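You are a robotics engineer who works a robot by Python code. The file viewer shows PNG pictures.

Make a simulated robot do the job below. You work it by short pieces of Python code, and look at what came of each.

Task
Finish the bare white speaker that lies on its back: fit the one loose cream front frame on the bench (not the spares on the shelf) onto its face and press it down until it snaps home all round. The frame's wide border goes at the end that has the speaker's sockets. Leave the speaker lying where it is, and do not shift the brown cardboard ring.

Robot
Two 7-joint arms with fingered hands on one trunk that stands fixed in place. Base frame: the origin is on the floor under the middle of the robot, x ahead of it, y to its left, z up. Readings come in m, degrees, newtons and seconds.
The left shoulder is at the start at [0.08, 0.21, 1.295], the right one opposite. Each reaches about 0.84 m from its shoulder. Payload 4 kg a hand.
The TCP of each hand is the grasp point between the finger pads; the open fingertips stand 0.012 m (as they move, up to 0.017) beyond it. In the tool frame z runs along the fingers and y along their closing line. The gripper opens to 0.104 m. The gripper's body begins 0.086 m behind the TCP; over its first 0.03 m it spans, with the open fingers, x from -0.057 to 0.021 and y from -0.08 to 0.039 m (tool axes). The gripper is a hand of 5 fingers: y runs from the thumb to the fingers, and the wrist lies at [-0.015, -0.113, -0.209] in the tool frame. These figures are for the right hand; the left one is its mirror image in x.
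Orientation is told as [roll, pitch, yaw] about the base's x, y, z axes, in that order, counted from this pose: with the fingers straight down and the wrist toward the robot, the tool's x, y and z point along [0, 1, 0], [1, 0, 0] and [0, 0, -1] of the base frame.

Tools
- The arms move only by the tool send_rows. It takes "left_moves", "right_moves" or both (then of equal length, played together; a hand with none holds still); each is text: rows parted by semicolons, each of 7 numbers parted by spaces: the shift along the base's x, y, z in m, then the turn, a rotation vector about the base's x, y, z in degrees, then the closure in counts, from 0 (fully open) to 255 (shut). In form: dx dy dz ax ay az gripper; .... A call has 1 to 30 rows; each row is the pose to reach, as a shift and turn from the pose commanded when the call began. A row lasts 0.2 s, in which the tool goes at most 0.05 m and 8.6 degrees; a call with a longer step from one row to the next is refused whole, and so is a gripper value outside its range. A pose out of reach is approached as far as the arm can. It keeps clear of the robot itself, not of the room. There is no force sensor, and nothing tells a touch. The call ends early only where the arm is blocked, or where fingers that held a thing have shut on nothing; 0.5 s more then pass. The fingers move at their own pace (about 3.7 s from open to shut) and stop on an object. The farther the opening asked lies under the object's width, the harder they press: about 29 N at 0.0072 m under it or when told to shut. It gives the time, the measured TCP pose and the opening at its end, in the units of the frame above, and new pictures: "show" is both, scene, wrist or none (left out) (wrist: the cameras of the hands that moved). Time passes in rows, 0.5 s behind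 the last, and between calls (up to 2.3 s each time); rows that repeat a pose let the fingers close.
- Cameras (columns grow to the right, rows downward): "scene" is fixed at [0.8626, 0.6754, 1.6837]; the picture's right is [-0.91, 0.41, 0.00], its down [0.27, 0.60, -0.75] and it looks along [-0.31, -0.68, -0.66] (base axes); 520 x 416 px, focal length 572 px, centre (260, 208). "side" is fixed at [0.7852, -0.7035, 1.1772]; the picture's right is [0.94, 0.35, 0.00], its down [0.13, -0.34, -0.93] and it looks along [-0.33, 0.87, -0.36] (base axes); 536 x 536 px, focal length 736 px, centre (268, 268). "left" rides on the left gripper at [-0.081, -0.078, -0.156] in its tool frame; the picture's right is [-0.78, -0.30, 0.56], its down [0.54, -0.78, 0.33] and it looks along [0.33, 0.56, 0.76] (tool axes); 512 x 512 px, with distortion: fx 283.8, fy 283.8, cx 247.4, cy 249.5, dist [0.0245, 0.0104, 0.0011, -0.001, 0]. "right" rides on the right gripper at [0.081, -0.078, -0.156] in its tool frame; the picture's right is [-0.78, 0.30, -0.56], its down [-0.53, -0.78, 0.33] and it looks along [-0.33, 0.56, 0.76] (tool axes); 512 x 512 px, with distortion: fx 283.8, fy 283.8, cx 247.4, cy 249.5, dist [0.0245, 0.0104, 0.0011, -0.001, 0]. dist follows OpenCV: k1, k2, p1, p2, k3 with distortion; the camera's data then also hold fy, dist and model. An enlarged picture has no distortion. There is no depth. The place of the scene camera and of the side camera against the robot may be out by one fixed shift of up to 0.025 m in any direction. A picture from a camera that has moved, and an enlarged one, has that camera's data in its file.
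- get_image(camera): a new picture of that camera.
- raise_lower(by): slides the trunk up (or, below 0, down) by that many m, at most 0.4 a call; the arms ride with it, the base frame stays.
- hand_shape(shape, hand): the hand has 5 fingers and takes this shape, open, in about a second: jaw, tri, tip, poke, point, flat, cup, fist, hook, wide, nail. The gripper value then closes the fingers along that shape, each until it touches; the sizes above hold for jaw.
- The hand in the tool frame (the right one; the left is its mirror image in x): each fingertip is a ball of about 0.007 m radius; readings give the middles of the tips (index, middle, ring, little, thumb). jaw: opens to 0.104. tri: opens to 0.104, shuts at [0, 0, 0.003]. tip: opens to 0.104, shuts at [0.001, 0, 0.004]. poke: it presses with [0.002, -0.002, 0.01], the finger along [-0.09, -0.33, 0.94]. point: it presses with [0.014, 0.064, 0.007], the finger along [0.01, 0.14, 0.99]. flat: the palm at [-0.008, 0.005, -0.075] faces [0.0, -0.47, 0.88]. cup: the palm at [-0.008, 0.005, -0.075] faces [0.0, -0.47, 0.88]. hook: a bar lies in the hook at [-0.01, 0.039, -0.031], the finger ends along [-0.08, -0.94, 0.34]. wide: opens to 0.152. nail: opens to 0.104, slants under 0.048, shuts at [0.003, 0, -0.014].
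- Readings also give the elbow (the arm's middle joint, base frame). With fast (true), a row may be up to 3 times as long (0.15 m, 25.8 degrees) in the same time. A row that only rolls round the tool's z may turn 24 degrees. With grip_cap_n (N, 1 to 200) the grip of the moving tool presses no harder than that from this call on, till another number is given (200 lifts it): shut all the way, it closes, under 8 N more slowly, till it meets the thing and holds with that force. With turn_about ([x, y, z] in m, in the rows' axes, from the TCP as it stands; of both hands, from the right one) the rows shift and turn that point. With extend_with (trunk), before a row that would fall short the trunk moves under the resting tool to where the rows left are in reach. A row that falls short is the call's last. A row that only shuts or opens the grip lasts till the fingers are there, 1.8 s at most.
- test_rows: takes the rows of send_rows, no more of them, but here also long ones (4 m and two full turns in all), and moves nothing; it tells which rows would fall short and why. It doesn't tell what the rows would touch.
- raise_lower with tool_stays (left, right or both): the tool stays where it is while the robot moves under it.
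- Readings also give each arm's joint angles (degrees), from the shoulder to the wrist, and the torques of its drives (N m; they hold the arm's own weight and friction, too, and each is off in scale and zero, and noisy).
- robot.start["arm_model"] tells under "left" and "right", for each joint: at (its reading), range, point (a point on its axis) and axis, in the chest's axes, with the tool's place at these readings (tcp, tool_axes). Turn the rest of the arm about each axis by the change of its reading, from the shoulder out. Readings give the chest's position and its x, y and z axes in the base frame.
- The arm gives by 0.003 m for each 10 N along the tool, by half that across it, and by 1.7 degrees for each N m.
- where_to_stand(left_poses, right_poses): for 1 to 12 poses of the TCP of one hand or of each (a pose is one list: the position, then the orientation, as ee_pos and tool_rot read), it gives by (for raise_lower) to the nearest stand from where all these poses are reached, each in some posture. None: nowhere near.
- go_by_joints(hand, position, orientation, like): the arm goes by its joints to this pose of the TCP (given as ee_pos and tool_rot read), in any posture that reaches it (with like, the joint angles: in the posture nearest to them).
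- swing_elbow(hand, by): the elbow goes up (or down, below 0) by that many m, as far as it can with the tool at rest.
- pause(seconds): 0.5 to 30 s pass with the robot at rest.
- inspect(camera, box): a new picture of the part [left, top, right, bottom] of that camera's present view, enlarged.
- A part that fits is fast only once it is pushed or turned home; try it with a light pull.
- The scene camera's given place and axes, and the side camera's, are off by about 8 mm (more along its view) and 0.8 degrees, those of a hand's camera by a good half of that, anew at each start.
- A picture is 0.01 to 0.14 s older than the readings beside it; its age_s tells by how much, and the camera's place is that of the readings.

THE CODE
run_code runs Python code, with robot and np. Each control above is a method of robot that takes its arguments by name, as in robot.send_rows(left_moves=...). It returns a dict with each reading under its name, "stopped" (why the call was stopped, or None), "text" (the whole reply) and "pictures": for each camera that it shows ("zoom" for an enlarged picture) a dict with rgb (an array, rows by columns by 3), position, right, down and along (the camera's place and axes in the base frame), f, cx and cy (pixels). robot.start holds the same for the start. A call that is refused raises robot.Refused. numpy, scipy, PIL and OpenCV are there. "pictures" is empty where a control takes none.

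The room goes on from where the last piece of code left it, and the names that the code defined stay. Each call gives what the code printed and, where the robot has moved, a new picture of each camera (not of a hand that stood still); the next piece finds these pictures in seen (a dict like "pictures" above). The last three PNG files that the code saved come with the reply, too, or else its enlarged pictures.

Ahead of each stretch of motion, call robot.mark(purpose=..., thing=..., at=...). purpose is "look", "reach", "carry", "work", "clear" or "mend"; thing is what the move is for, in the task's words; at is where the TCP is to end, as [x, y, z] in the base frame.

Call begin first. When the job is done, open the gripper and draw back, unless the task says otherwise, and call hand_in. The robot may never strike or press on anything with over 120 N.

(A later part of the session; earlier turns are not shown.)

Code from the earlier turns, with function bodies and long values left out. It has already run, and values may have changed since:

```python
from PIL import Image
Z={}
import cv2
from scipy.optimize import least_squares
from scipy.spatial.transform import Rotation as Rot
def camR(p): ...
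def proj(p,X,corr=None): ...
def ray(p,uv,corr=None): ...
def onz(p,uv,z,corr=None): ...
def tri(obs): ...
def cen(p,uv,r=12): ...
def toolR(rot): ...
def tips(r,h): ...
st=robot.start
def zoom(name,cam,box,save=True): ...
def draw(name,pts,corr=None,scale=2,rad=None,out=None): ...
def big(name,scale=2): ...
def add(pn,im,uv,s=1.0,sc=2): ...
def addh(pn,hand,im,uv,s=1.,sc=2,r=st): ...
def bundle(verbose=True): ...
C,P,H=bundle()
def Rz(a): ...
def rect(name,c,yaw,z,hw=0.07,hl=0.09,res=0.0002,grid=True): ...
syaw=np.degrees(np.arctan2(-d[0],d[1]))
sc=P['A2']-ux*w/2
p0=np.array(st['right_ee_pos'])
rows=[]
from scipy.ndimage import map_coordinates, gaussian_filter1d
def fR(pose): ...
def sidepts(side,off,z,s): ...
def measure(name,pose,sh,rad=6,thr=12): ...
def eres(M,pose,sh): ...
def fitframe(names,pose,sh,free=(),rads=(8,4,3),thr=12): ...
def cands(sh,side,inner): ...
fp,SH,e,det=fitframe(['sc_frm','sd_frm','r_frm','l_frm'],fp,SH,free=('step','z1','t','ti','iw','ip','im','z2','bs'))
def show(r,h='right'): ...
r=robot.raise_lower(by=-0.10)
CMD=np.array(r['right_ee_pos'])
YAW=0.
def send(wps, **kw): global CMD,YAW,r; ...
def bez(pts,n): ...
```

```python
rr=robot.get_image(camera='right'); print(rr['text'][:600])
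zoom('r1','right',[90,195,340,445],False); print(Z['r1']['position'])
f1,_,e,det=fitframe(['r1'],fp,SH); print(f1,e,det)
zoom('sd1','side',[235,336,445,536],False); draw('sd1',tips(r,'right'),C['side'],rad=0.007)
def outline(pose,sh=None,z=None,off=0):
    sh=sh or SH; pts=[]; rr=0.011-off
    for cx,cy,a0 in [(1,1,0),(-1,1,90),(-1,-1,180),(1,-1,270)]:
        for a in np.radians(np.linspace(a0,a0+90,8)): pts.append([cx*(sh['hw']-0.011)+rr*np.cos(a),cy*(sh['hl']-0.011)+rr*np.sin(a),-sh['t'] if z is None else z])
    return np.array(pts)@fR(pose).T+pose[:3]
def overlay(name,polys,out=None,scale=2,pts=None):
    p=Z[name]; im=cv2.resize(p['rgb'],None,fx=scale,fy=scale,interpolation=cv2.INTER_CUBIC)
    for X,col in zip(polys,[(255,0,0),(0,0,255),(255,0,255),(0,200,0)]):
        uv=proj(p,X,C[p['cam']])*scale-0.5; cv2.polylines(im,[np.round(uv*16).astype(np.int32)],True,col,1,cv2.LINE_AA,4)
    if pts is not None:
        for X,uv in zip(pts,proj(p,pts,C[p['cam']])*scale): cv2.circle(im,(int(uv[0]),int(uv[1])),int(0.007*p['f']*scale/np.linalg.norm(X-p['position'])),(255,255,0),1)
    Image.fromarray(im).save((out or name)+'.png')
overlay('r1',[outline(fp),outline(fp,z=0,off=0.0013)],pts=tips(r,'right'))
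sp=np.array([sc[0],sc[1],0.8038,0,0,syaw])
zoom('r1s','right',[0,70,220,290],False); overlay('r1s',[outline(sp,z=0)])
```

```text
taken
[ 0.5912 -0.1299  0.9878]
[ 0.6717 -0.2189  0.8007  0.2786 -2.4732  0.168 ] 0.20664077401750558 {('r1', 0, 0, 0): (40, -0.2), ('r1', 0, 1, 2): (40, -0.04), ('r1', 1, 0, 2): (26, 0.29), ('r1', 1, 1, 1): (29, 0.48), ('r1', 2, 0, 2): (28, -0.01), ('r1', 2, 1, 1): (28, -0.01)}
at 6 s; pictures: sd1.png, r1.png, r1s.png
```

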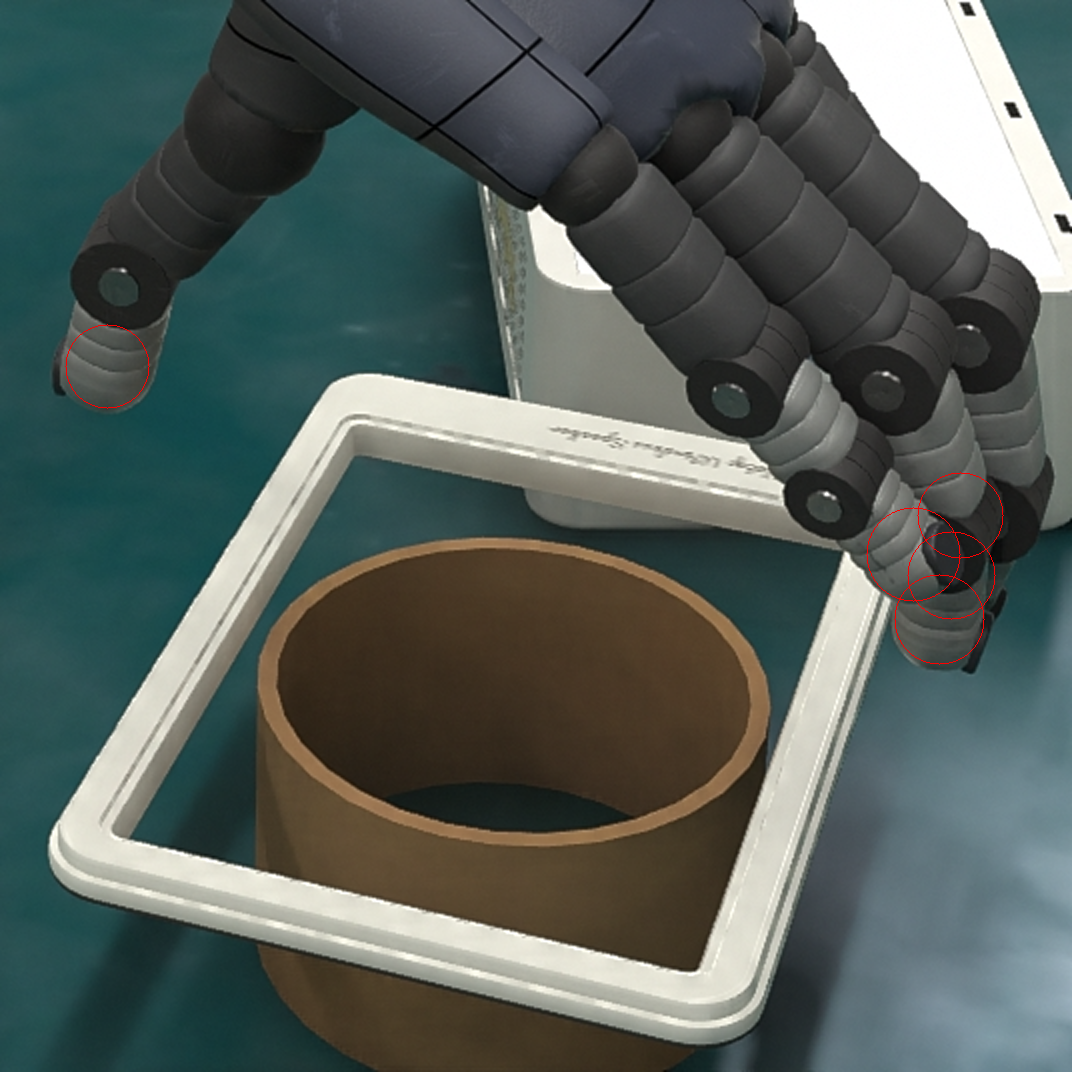

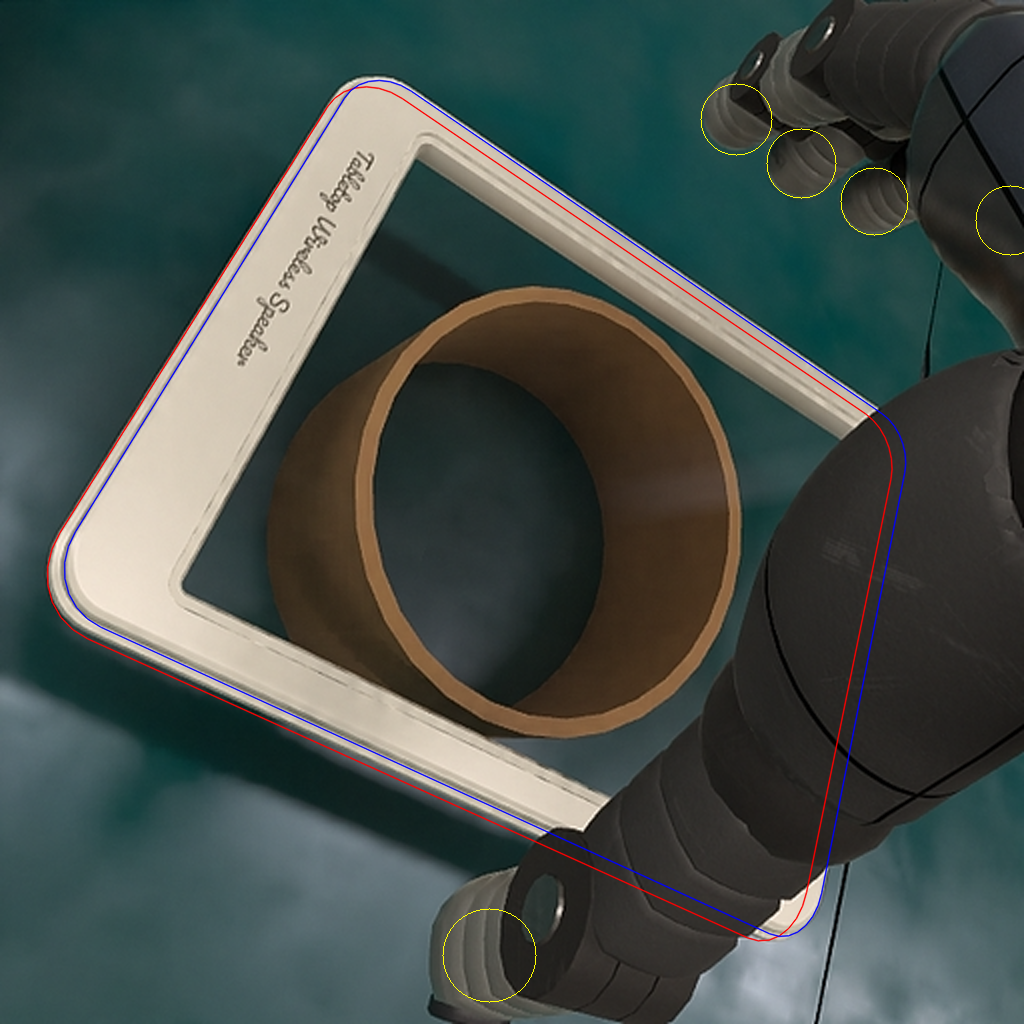

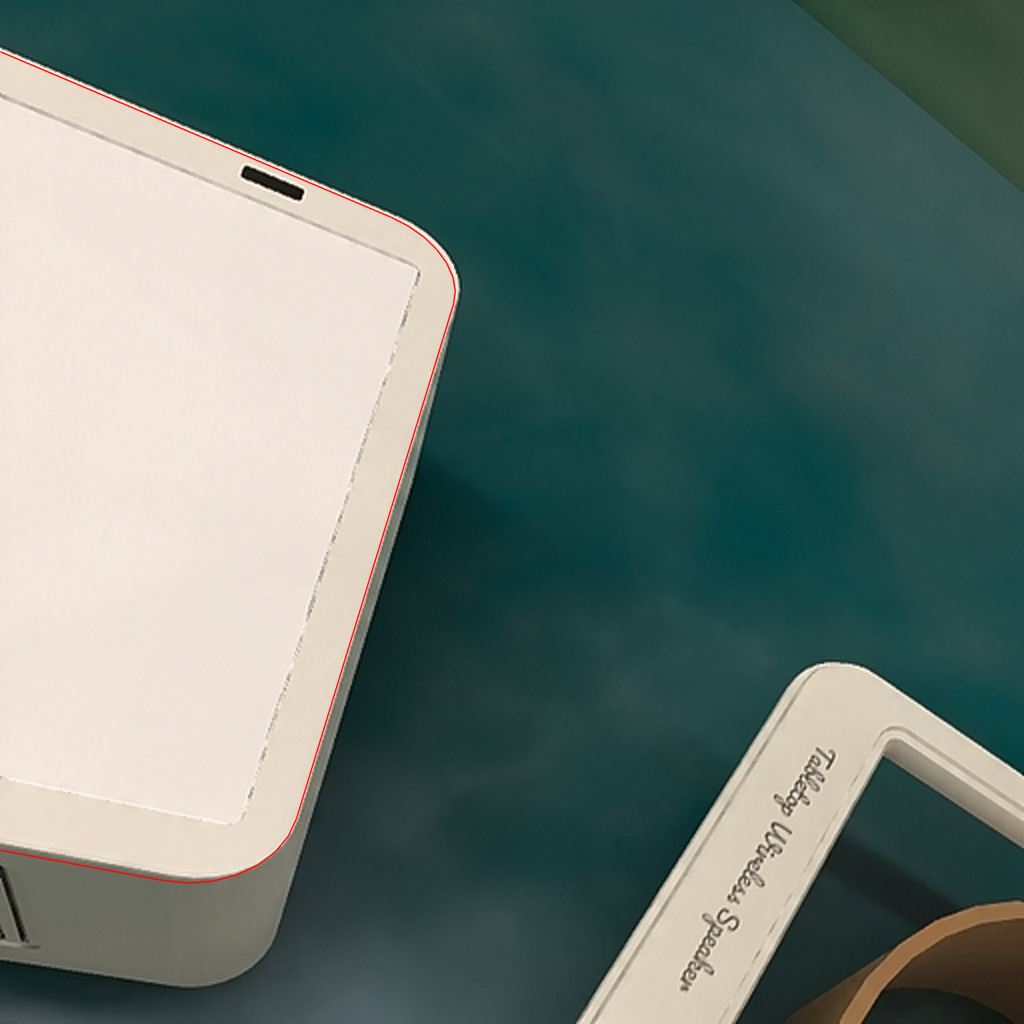

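```python
robot.mark(purpose='reach',thing='loose cream front frame',at=[0.671,-0.213,0.802])
OFF=CMD-np.array(r['right_ee_pos'])
G=np.array([0.6709,-0.213,0.802])+OFF
w=[(p,0,45+10*s) for p,s in bez([CMD,[G[0],G[1],0.825],G],5)]
send(w+[(G,0,92)],grip_cap_n=12)
print(tips(r,'right'))
zoom('r2','right',[60,170,360,470],False); zoom('sd2','side',[235,336,445,536],False); zoom('sc2','scene',[125,185,225,280],False)
f2,_,e,det=fitframe(['r2','sd2','sc2'],fp,SH); print(f2,e)
for n in ['r2','sd2','sc2']: overlay(n,[outline(f2)],pts=tips(r,'right'))
```

```text
None t 9.1 [0.6733, -0.214, 0.8056] [0.1, 0.0, 0.0] gap 0.0973 chest [0.0031, 0.0008, 1.1951]
 tips [[0.0061, 0.0586, 0.0023], [-0.0112, 0.0577, 0.0036], [-0.0273, 0.0581, 0.0], [-0.0437, 0.0539, -0.017], [0.0001, -0.061, 0.0008]]
 q [6.3, 41.2, -8.2, 56.5, 5.1, -60.2, 0.7] tau [0.07, 16.62, 0.39, 6.47, -0.02, 0.69, -0.06]
[[ 0.7319 -0.2079  0.8033]
 [ 0.731  -0.2252  0.802 ]
 [ 0.7314 -0.2413  0.8056]
 [ 0.7272 -0.2577  0.8225]
 [ 0.6123 -0.2139  0.8048]]
[ 0.6716 -0.2188  0.804  -0.0543 -0.1201 -0.3937] 0.4259959406854518
at 9 s; pictures: scene, right, side, r2.png, sd2.png, sc2.png
```

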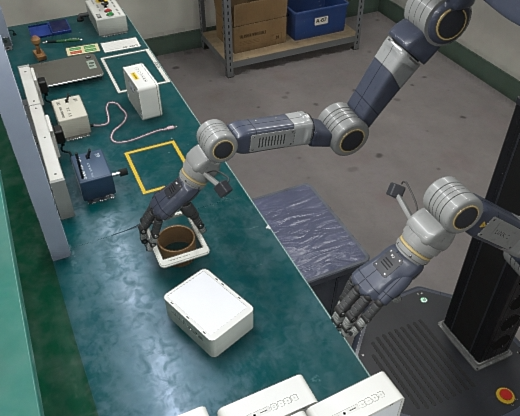

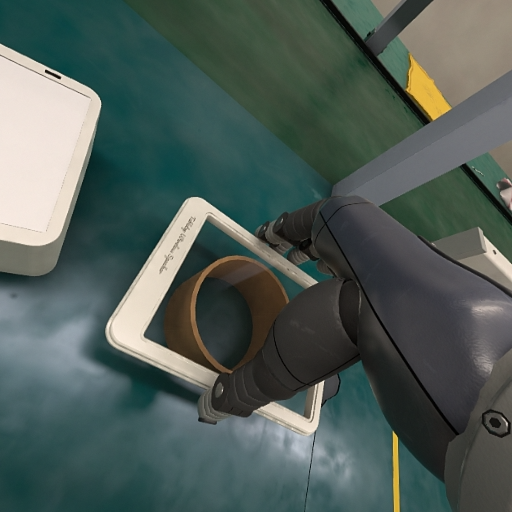

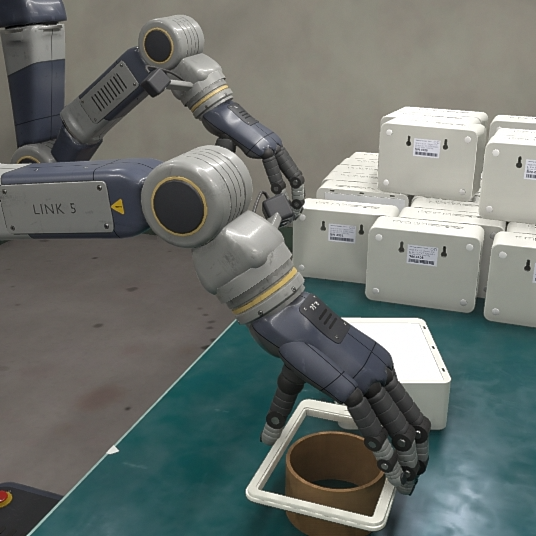

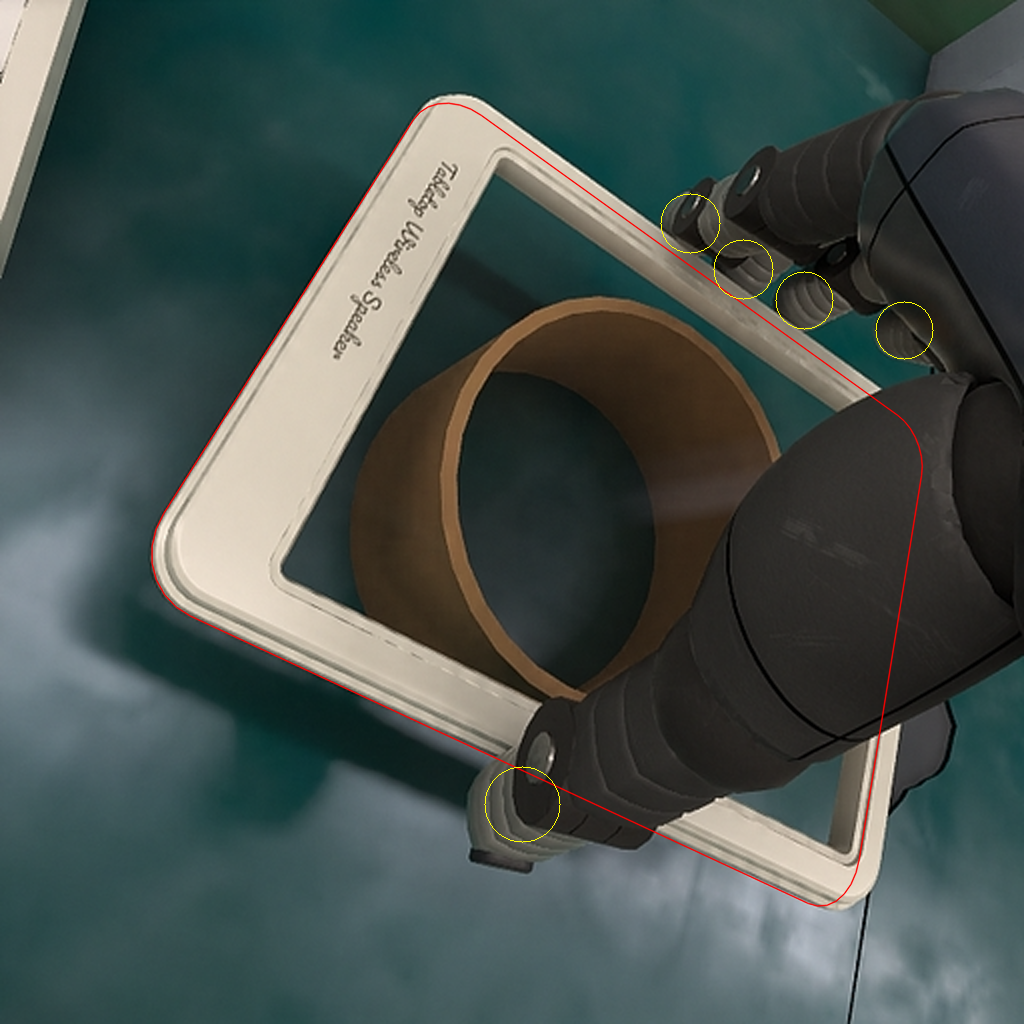

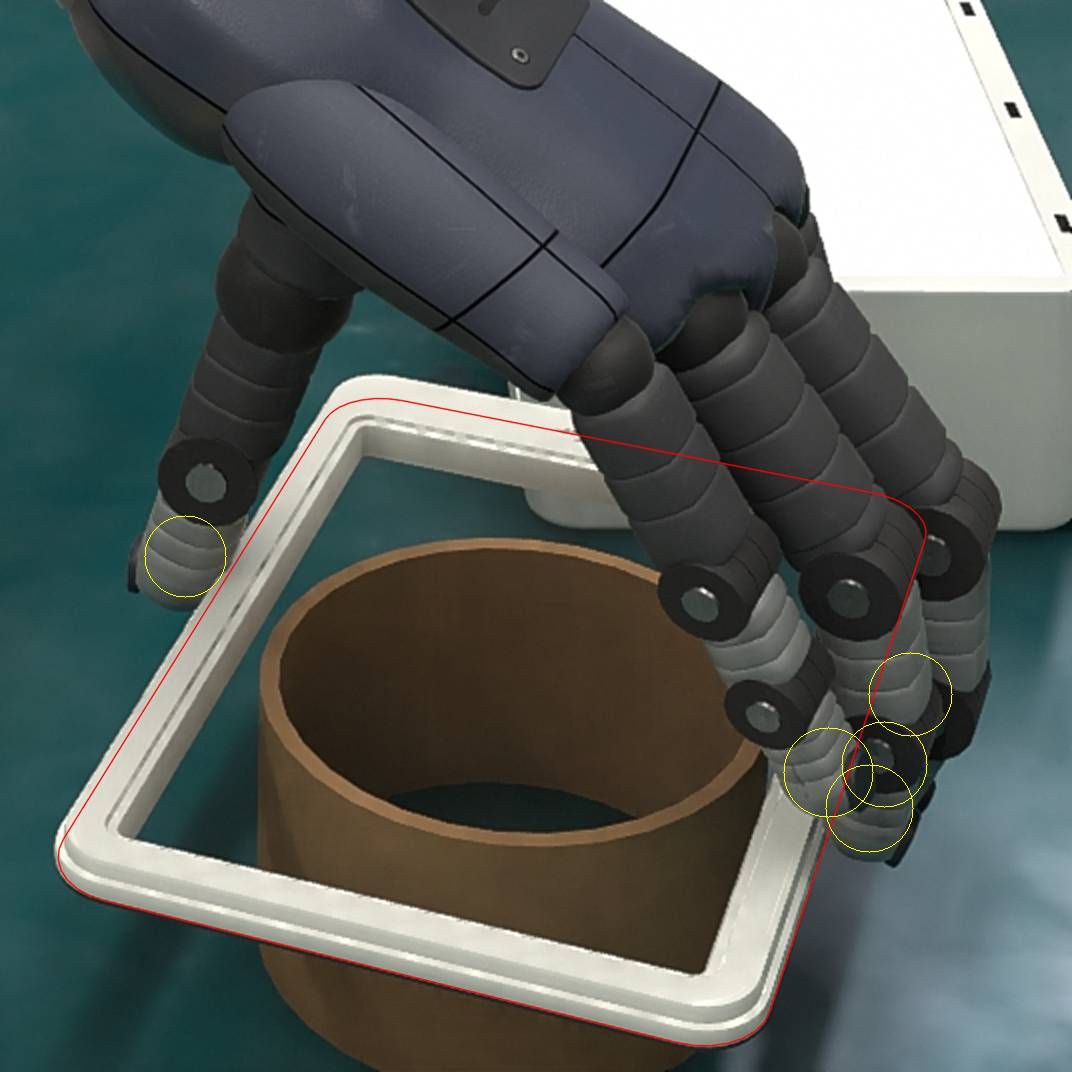

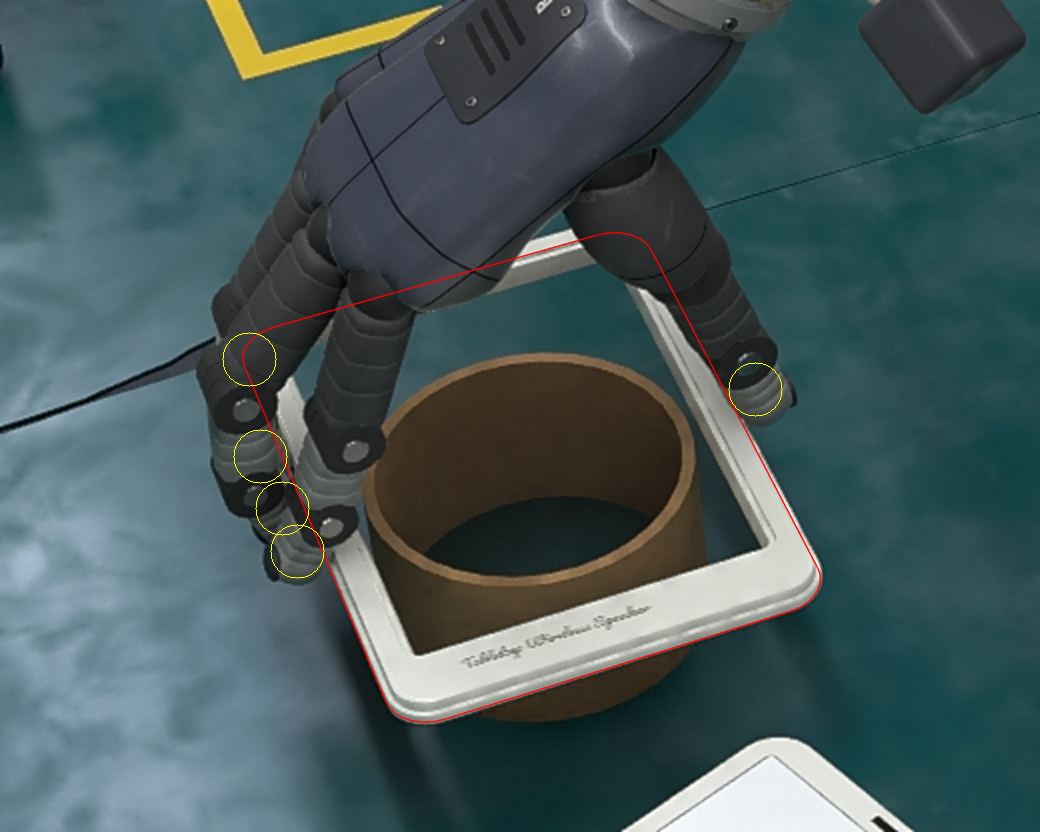

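```python
T=CMD+[0,0,0.028]
robot.mark(purpose='carry',thing='loose cream front frame',at=list(T))
send([(p,0,92) for p,s in bez([CMD,T],5)])
def snap(tag,sdbox,scbox):
    zoom('r'+tag,'right',[60,170,360,470],False); zoom('sd'+tag,'side',sdbox,False); zoom('sc'+tag,'scene',scbox,False); return ['r'+tag,'sd'+tag,'sc'+tag]
ns=snap('3',[235,316,445,526],[122,175,222,270])
f3,_,e,det=fitframe(ns,f2+[0,0,0.026,0,0,0],SH,rads=(12,8,4,3)); print(f3,e,det)
for n in ns: overlay(n,[outline(f3)],pts=tips(r,'right'))
```

```text
None t 10.5 [0.6721, -0.213, 0.8314] [0.0, 0.2, 0.0] gap 0.103 chest [0.0036, 0.0007, 1.195]
 tips [[0.0059, 0.059, 0.0026], [-0.0112, 0.0577, 0.0036], [-0.0273, 0.0581, 0.0], [-0.0425, 0.0522, -0.0156], [-0.0012, -0.0602, 0.0011]]
 q [6.4, 42.6, -8.1, 59.6, 5.1, -64.8, 0.9] tau [-0.08, 20.71, 0.55, 8.18, 0.01, 1.17, 0.04]
[ 0.6718 -0.2181  0.8296 -1.436  -0.2769 -0.2466] 0.4543649408041992 {('r3', 0, 0, 0): (38, -1.33), ('r3', 0, 1, 2): (35, 1.32), ('r3', 1, 0, 2): (17, 2.05), ('r3', 1, 1, 1): (26, -0.32), ('r3', 2, 0, 2): (28, 0.2), ('r3', 2, 1, 1): (28, 0.65), ('r3', 3, 1, 2): (1, -0.35), ('sd3', 0, 1, 1): (20, -0.01), ('sd3', 1, 0, 0): (40, -0.34), ('sd3', 1, 1, 2): (40, 0.58), ('sd3', 2, 0, 0): (2, 1.29), ('sd3', 3, 0, 2): (28, 0.07), ('sd3', 3, 1, 0): (28, 0.43), ('sc3', 0, 0, 2): (20, 0.98), ('sc3', 0, 1, 1): (22, 0.27), ('sc3', 1, 0, 1): (17, 0.01), ('sc3', 1, 1, 2): (39, -0.02), ('sc3', 2, 0, 2): (28, -0.58), ('sc3', 2, 1, 0): (28, 0.2), ('sc3', 3, 0, 0): (3, -0.36), ('sc3', 3, 1, 2): (15, 2.61)}
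at 11 s; pictures: scene, right, side, r3.png, sd3.png, sc3.png
```

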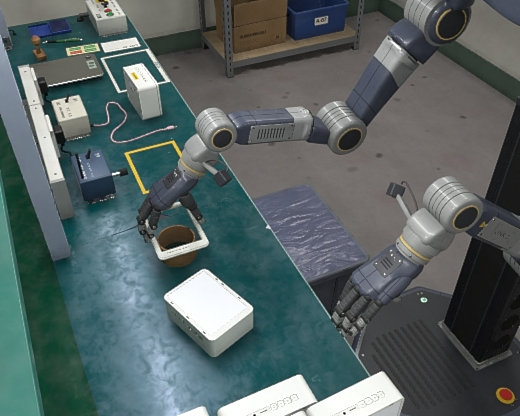

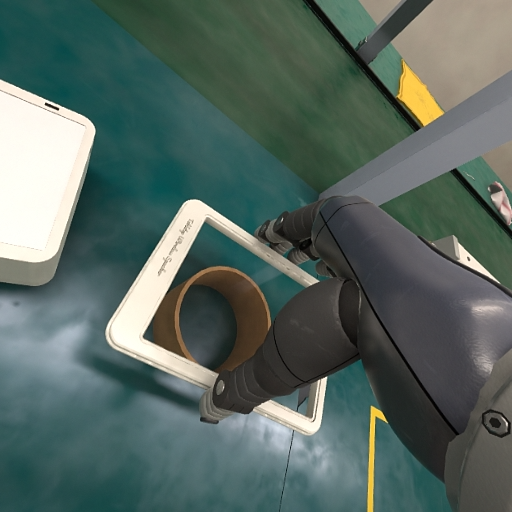

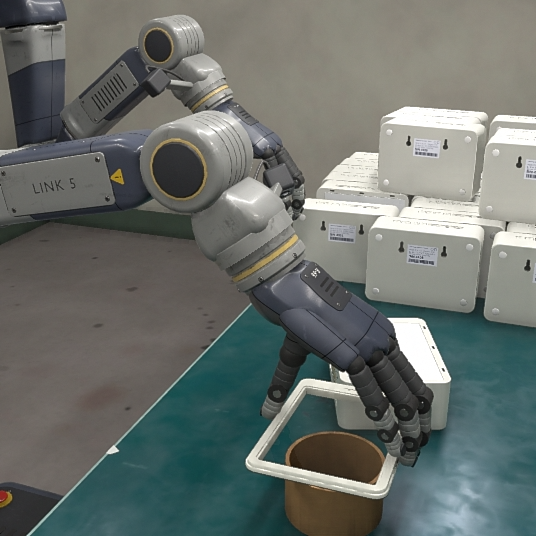

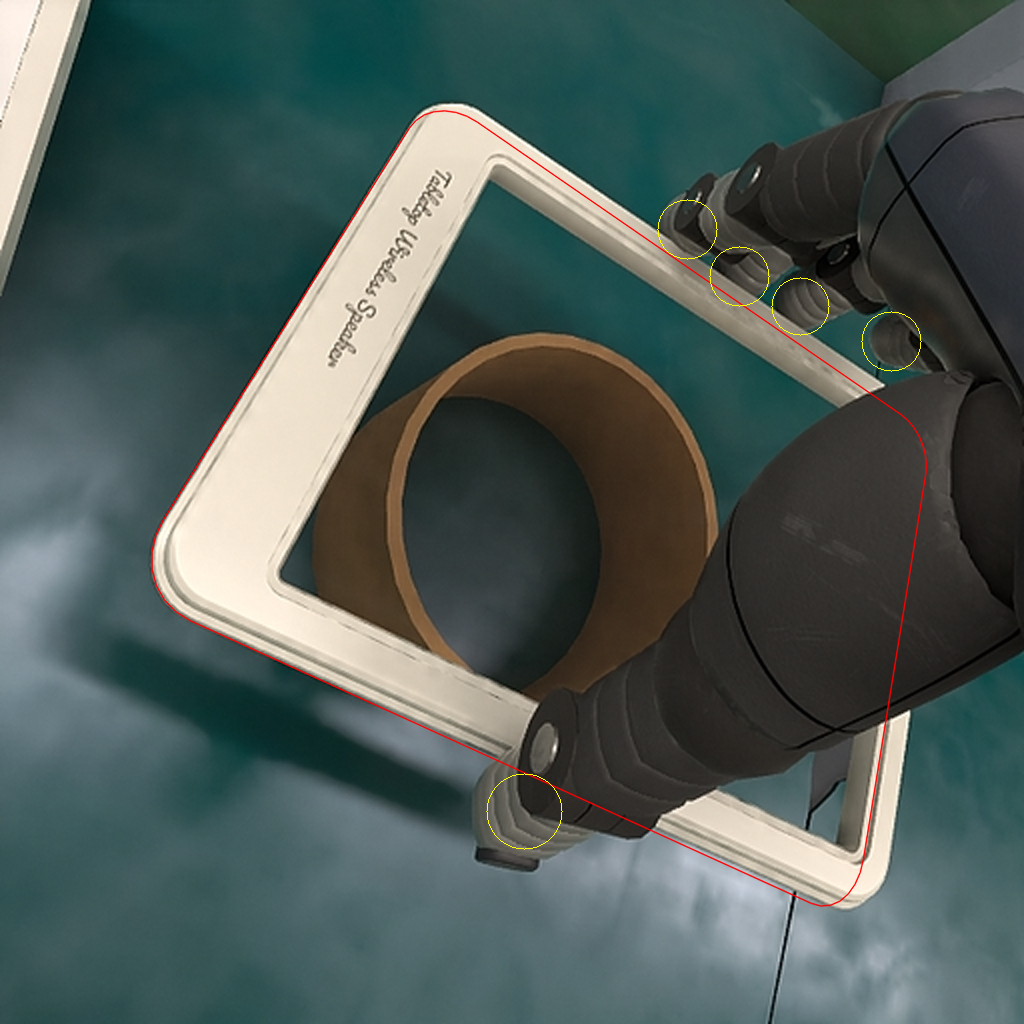

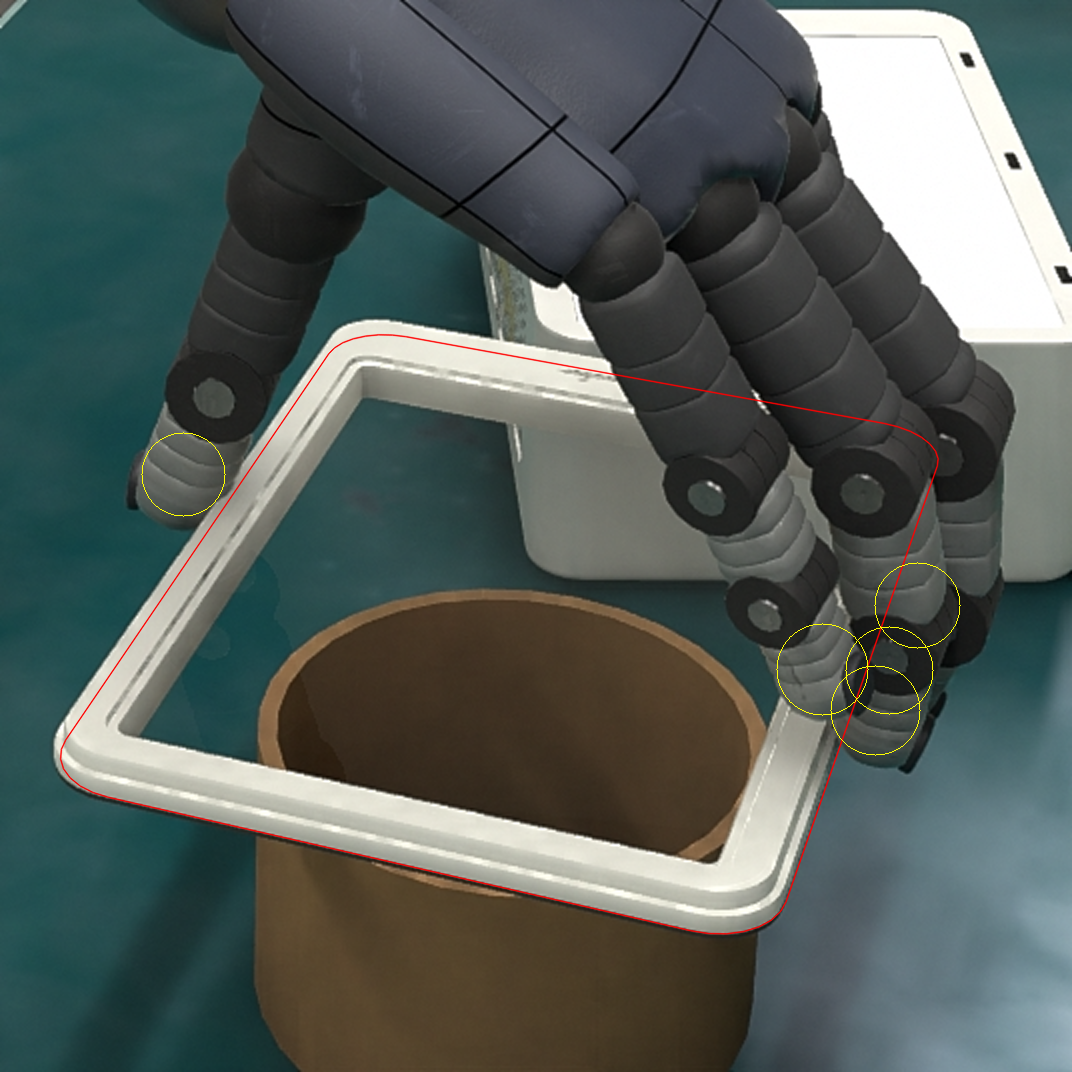

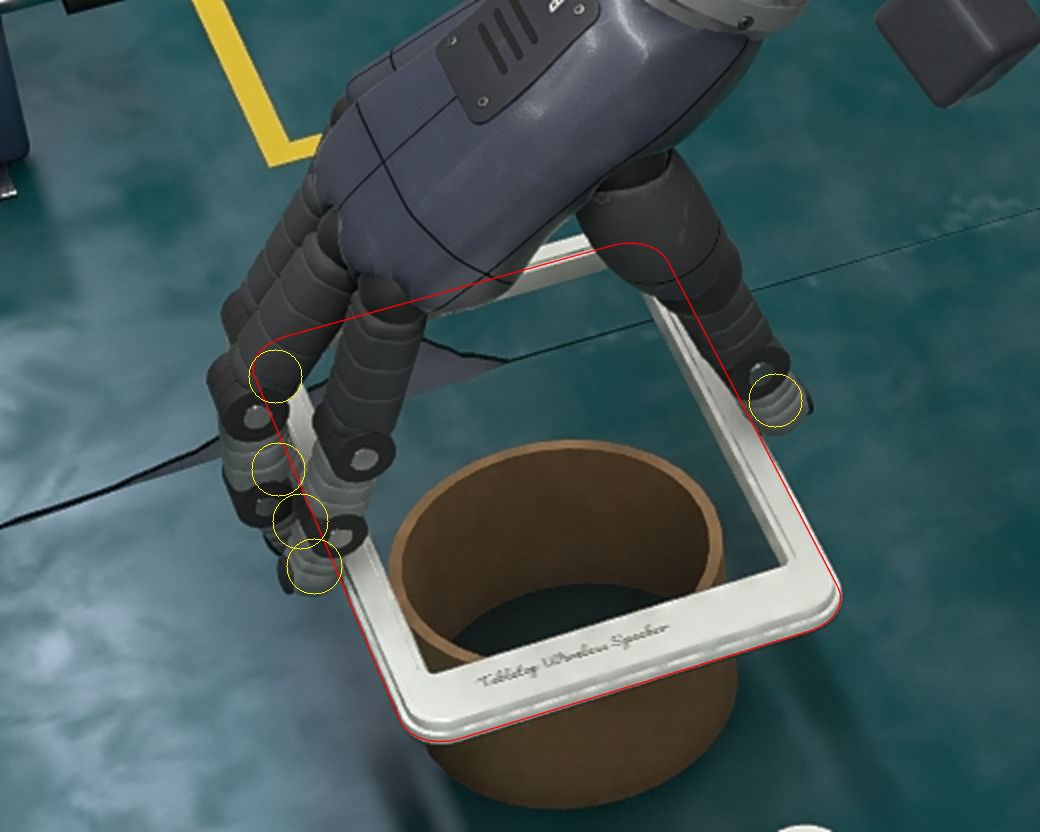

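```python
T=np.array([0.6695,-0.0138,0.8255])
robot.mark(purpose='carry',thing='loose cream front frame',at=[0.6695,-0.0138,0.813])
send([(p,20.25*min(1,s*1.1),92) for p,s in bez([CMD,CMD+[0,0.03,0.015],T+[0,-0.02,0.02],T],12)])
ns=snap('4',[300,270,480,450],[150,245,265,360])
f4,_,e,det=fitframe(ns,[sc[0],sc[1],0.8238,-1.5,0,19.96],SH,rads=(10,8,4,3)); print(f4,e,det)
for n in ns: overlay(n,[outline(f4),outline(sp,z=0)])
```

```text
stopped in row 4 (right hand): the held thing left the tool; the commanded pose is now the measured one t 11.7 [0.6712, -0.1706, 0.8395] [0.0, 0.2, 4.5] gap 0.0946 chest [0.0035, 0.001, 1.195]
 tips [[0.0068, 0.0552, 0.0034], [-0.0109, 0.0551, 0.0033], [-0.0267, 0.0559, 0.0003], [-0.0421, 0.0527, -0.0166], [-0.0006, -0.0567, 0.0036]]
 q [3.1, 43.3, -9.3, 60.1, 6.0, -66.0, 0.7] tau [0.61, 19.75, 0.77, 7.98, 0.09, 1.09, -0.06]
[ 0.6686 -0.0182  0.8188  0.017  -6.0186 20.004 ] 0.08298040057845871 {('r4', 3, 0, 1): (28, -0.06), ('sd4', 0, 1, 2): (9, -0.22), ('sd4', 1, 0, 2): (40, -0.03), ('sd4', 1, 1, 1): (2, 0.99), ('sd4', 2, 0, 0): (3, -0.9), ('sd4', 2, 1, 2): (2, 1.22), ('sd4', 3, 0, 2): (1, 2.03), ('sd4', 3, 1, 0): (1, -3.17), ('sc4', 0, 0, 2): (23, 0.0), ('sc4', 1, 1, 2): (40, -0.04), ('sc4', 3, 1, 2): (16, -0.11)}
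at 12 s; pictures: scene, right, side, r4.png, sd4.png, sc4.png
```

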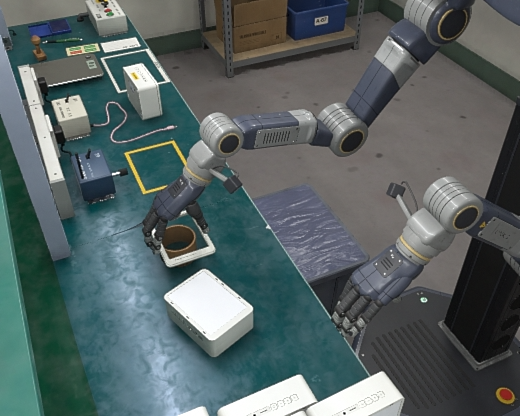

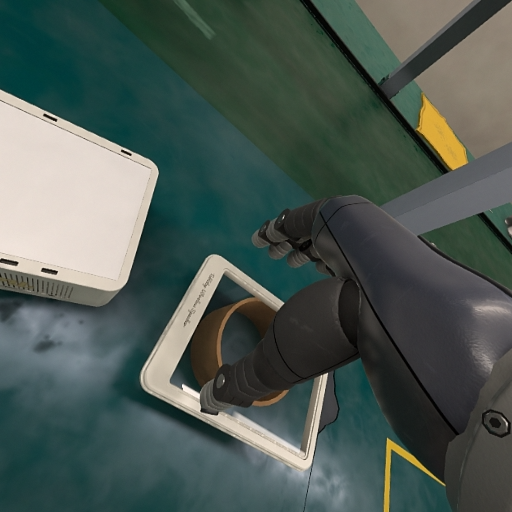

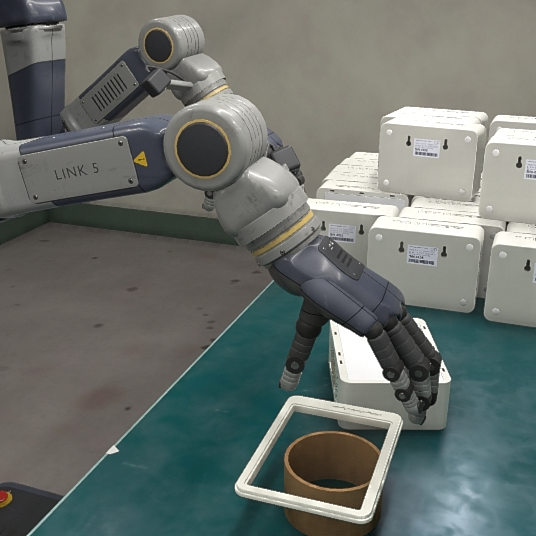

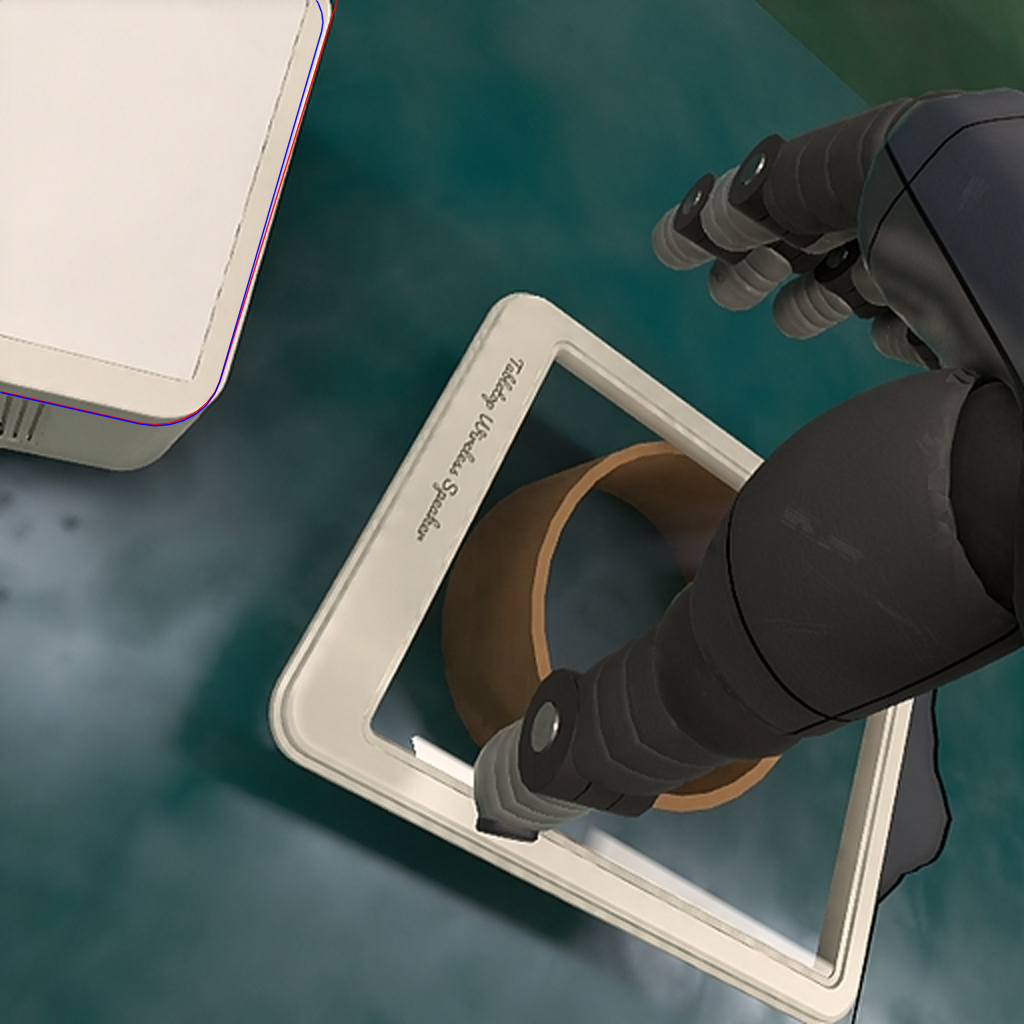

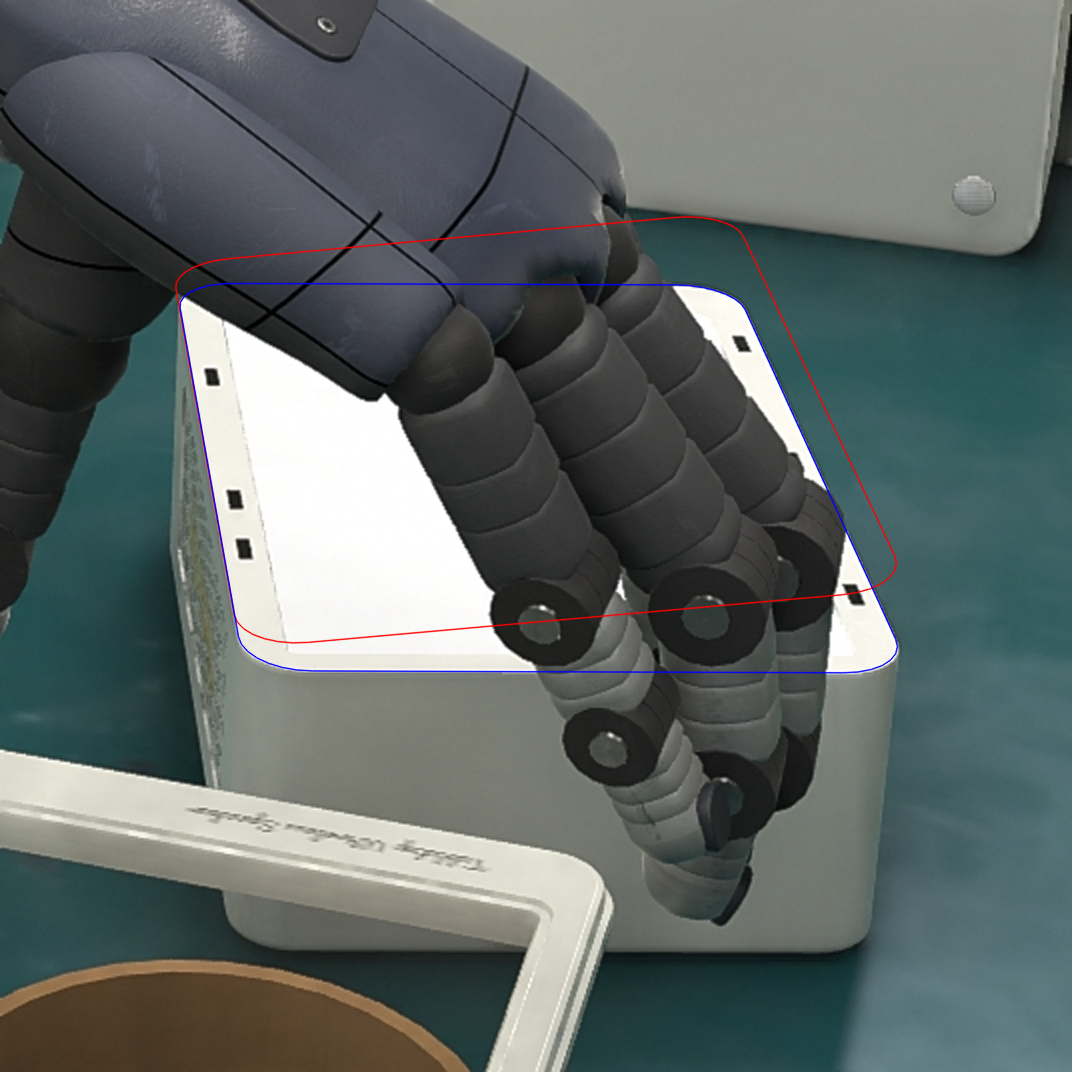

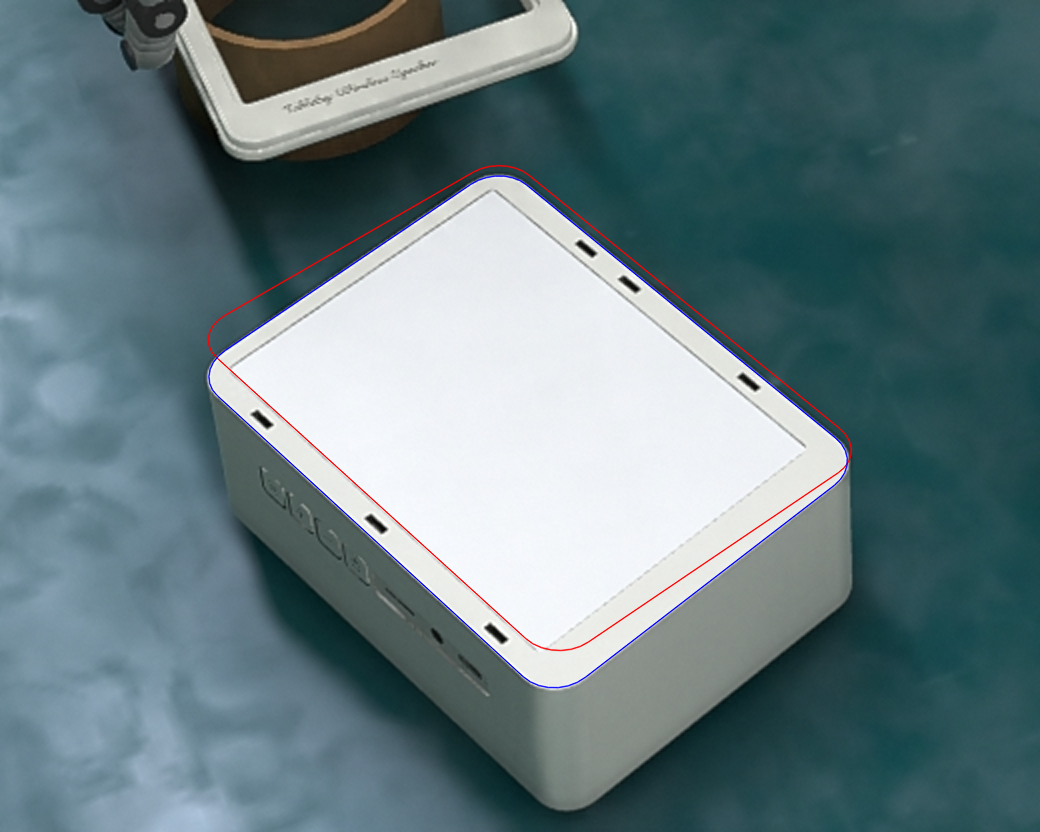

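```python
rr=robot.get_image(camera='right'); print(rr.keys())
p0=st['pictures']['right']; R0=toolR(st['right_tool_rot']); CAMT=(np.array(p0['position'])-st['right_ee_pos'])@R0; CAMR=camR(p0)@R0
def tcp_from_cam(p):
    R=camR(p).T@CAMR; return np.array(p['position'])-R@CAMT, Rot.from_matrix(R@toolR([0,0,0]).T).as_euler('xyz',degrees=True)
print(CAMT,tcp_from_cam(rr['pictures']['right']),tcp_from_cam(Z['r3']))
zoom('r5','right',[110,230,360,480],False); zoom('sd5','side',[225,356,415,536],False); zoom('sc5','scene',[132,190,227,285],False)
ns=['r5','sd5','sc5']
f5,_,e,det=fitframe(ns,fp+[-0.008,0,0.001,0,0,0],SH,rads=(14,10,8,4,3)); print(f5,e,det)
f5b,_,e,det=fitframe(ns[1:],f5,SH,rads=(4,3)); print(f5b,e,det)
ring=np.array([[0.6712+0.040*np.cos(a),-0.2187+0.040*np.sin(a),0.7975] for a in np.linspace(0,2*np.pi,60)])
for n in ns: overlay(n,[outline(f5),ring])
```

```text
dict_keys(['stopped', 'text', 'taken', 'pictures'])
[ 0.0821 -0.0786 -0.1545] (array([ 0.673 , -0.1721,  0.8413]), array([-0.0423,  0.184 ,  4.4293])) (array([ 0.673 , -0.2126,  0.8316]), array([ 0.0718,  0.1488, -0.0885]))
[ 0.6604 -0.2162  0.8045 -0.0932 -0.0689  0.8108] 0.2002102181339301 {('r5', 1, 1, 1): (9, -1.61), ('r5', 2, 0, 2): (28, 0.2), ('r5', 2, 1, 1): (28, -0.18), ('sd5', 0, 0, 2): (40, 2.89), ('sd5', 0, 1, 1): (40, -0.11), ('sd5', 1, 0, 1): (40, 0.17), ('sd5', 1, 1, 2): (40, 0.08), ('sd5', 2, 0, 0): (28, 0.02), ('sd5', 2, 1, 2): (26, -0.02), ('sd5', 3, 0, 2): (28, 0.03), ('sd5', 3, 1, 0): (28, 0.01), ('sc5', 0, 0, 2): (19, 0.84), ('sc5', 0, 1, 1): (22, 0.18), ('sc5', 1, 0, 1): (12, -0.04), ('sc5', 1, 1, 2): (37, -0.2), ('sc5', 2, 0, 2): (28, -2.03), ('sc5', 2, 1, 0): (28, 1.81), ('sc5', 3, 0, 0): (4, 1.55), ('sc5', 3, 1, 2): (10, -2.04)}
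[ 0.6601 -0.2154  0.8039 -0.0255  0.0594  0.8221] 0.221188981691763 {('sd5', 0, 0, 2): (40, 2.55), ('sd5', 0, 1, 1): (40, 0.17), ('sd5', 1, 0, 1): (40, -0.01), ('sd5', 1, 1, 2): (40, 0.27), ('sd5', 2, 0, 0): (28, 0.0), ('sd5', 2, 1, 2): (26, -0.01), ('sd5', 3, 0, 2): (28, -0.0), ('sd5', 3, 1, 0): (28, 0.01), ('sc5', 0, 0, 2): (19, 0.76), ('sc5', 0, 1, 1): (23, 0.48), ('sc5', 1, 0, 1): (12, 0.24), ('sc5', 1, 1, 2): (38, -0.24), ('sc5', 2, 0, 2): (28, -0.18), ('sc5', 2, 1, 0): (28, -0.05), ('sc5', 3, 0, 0): (5, -0.27), ('sc5', 3, 1, 2): (10, -0.22)}
at 12 s; pictures: r5.png, sd5.png, sc5.png
```

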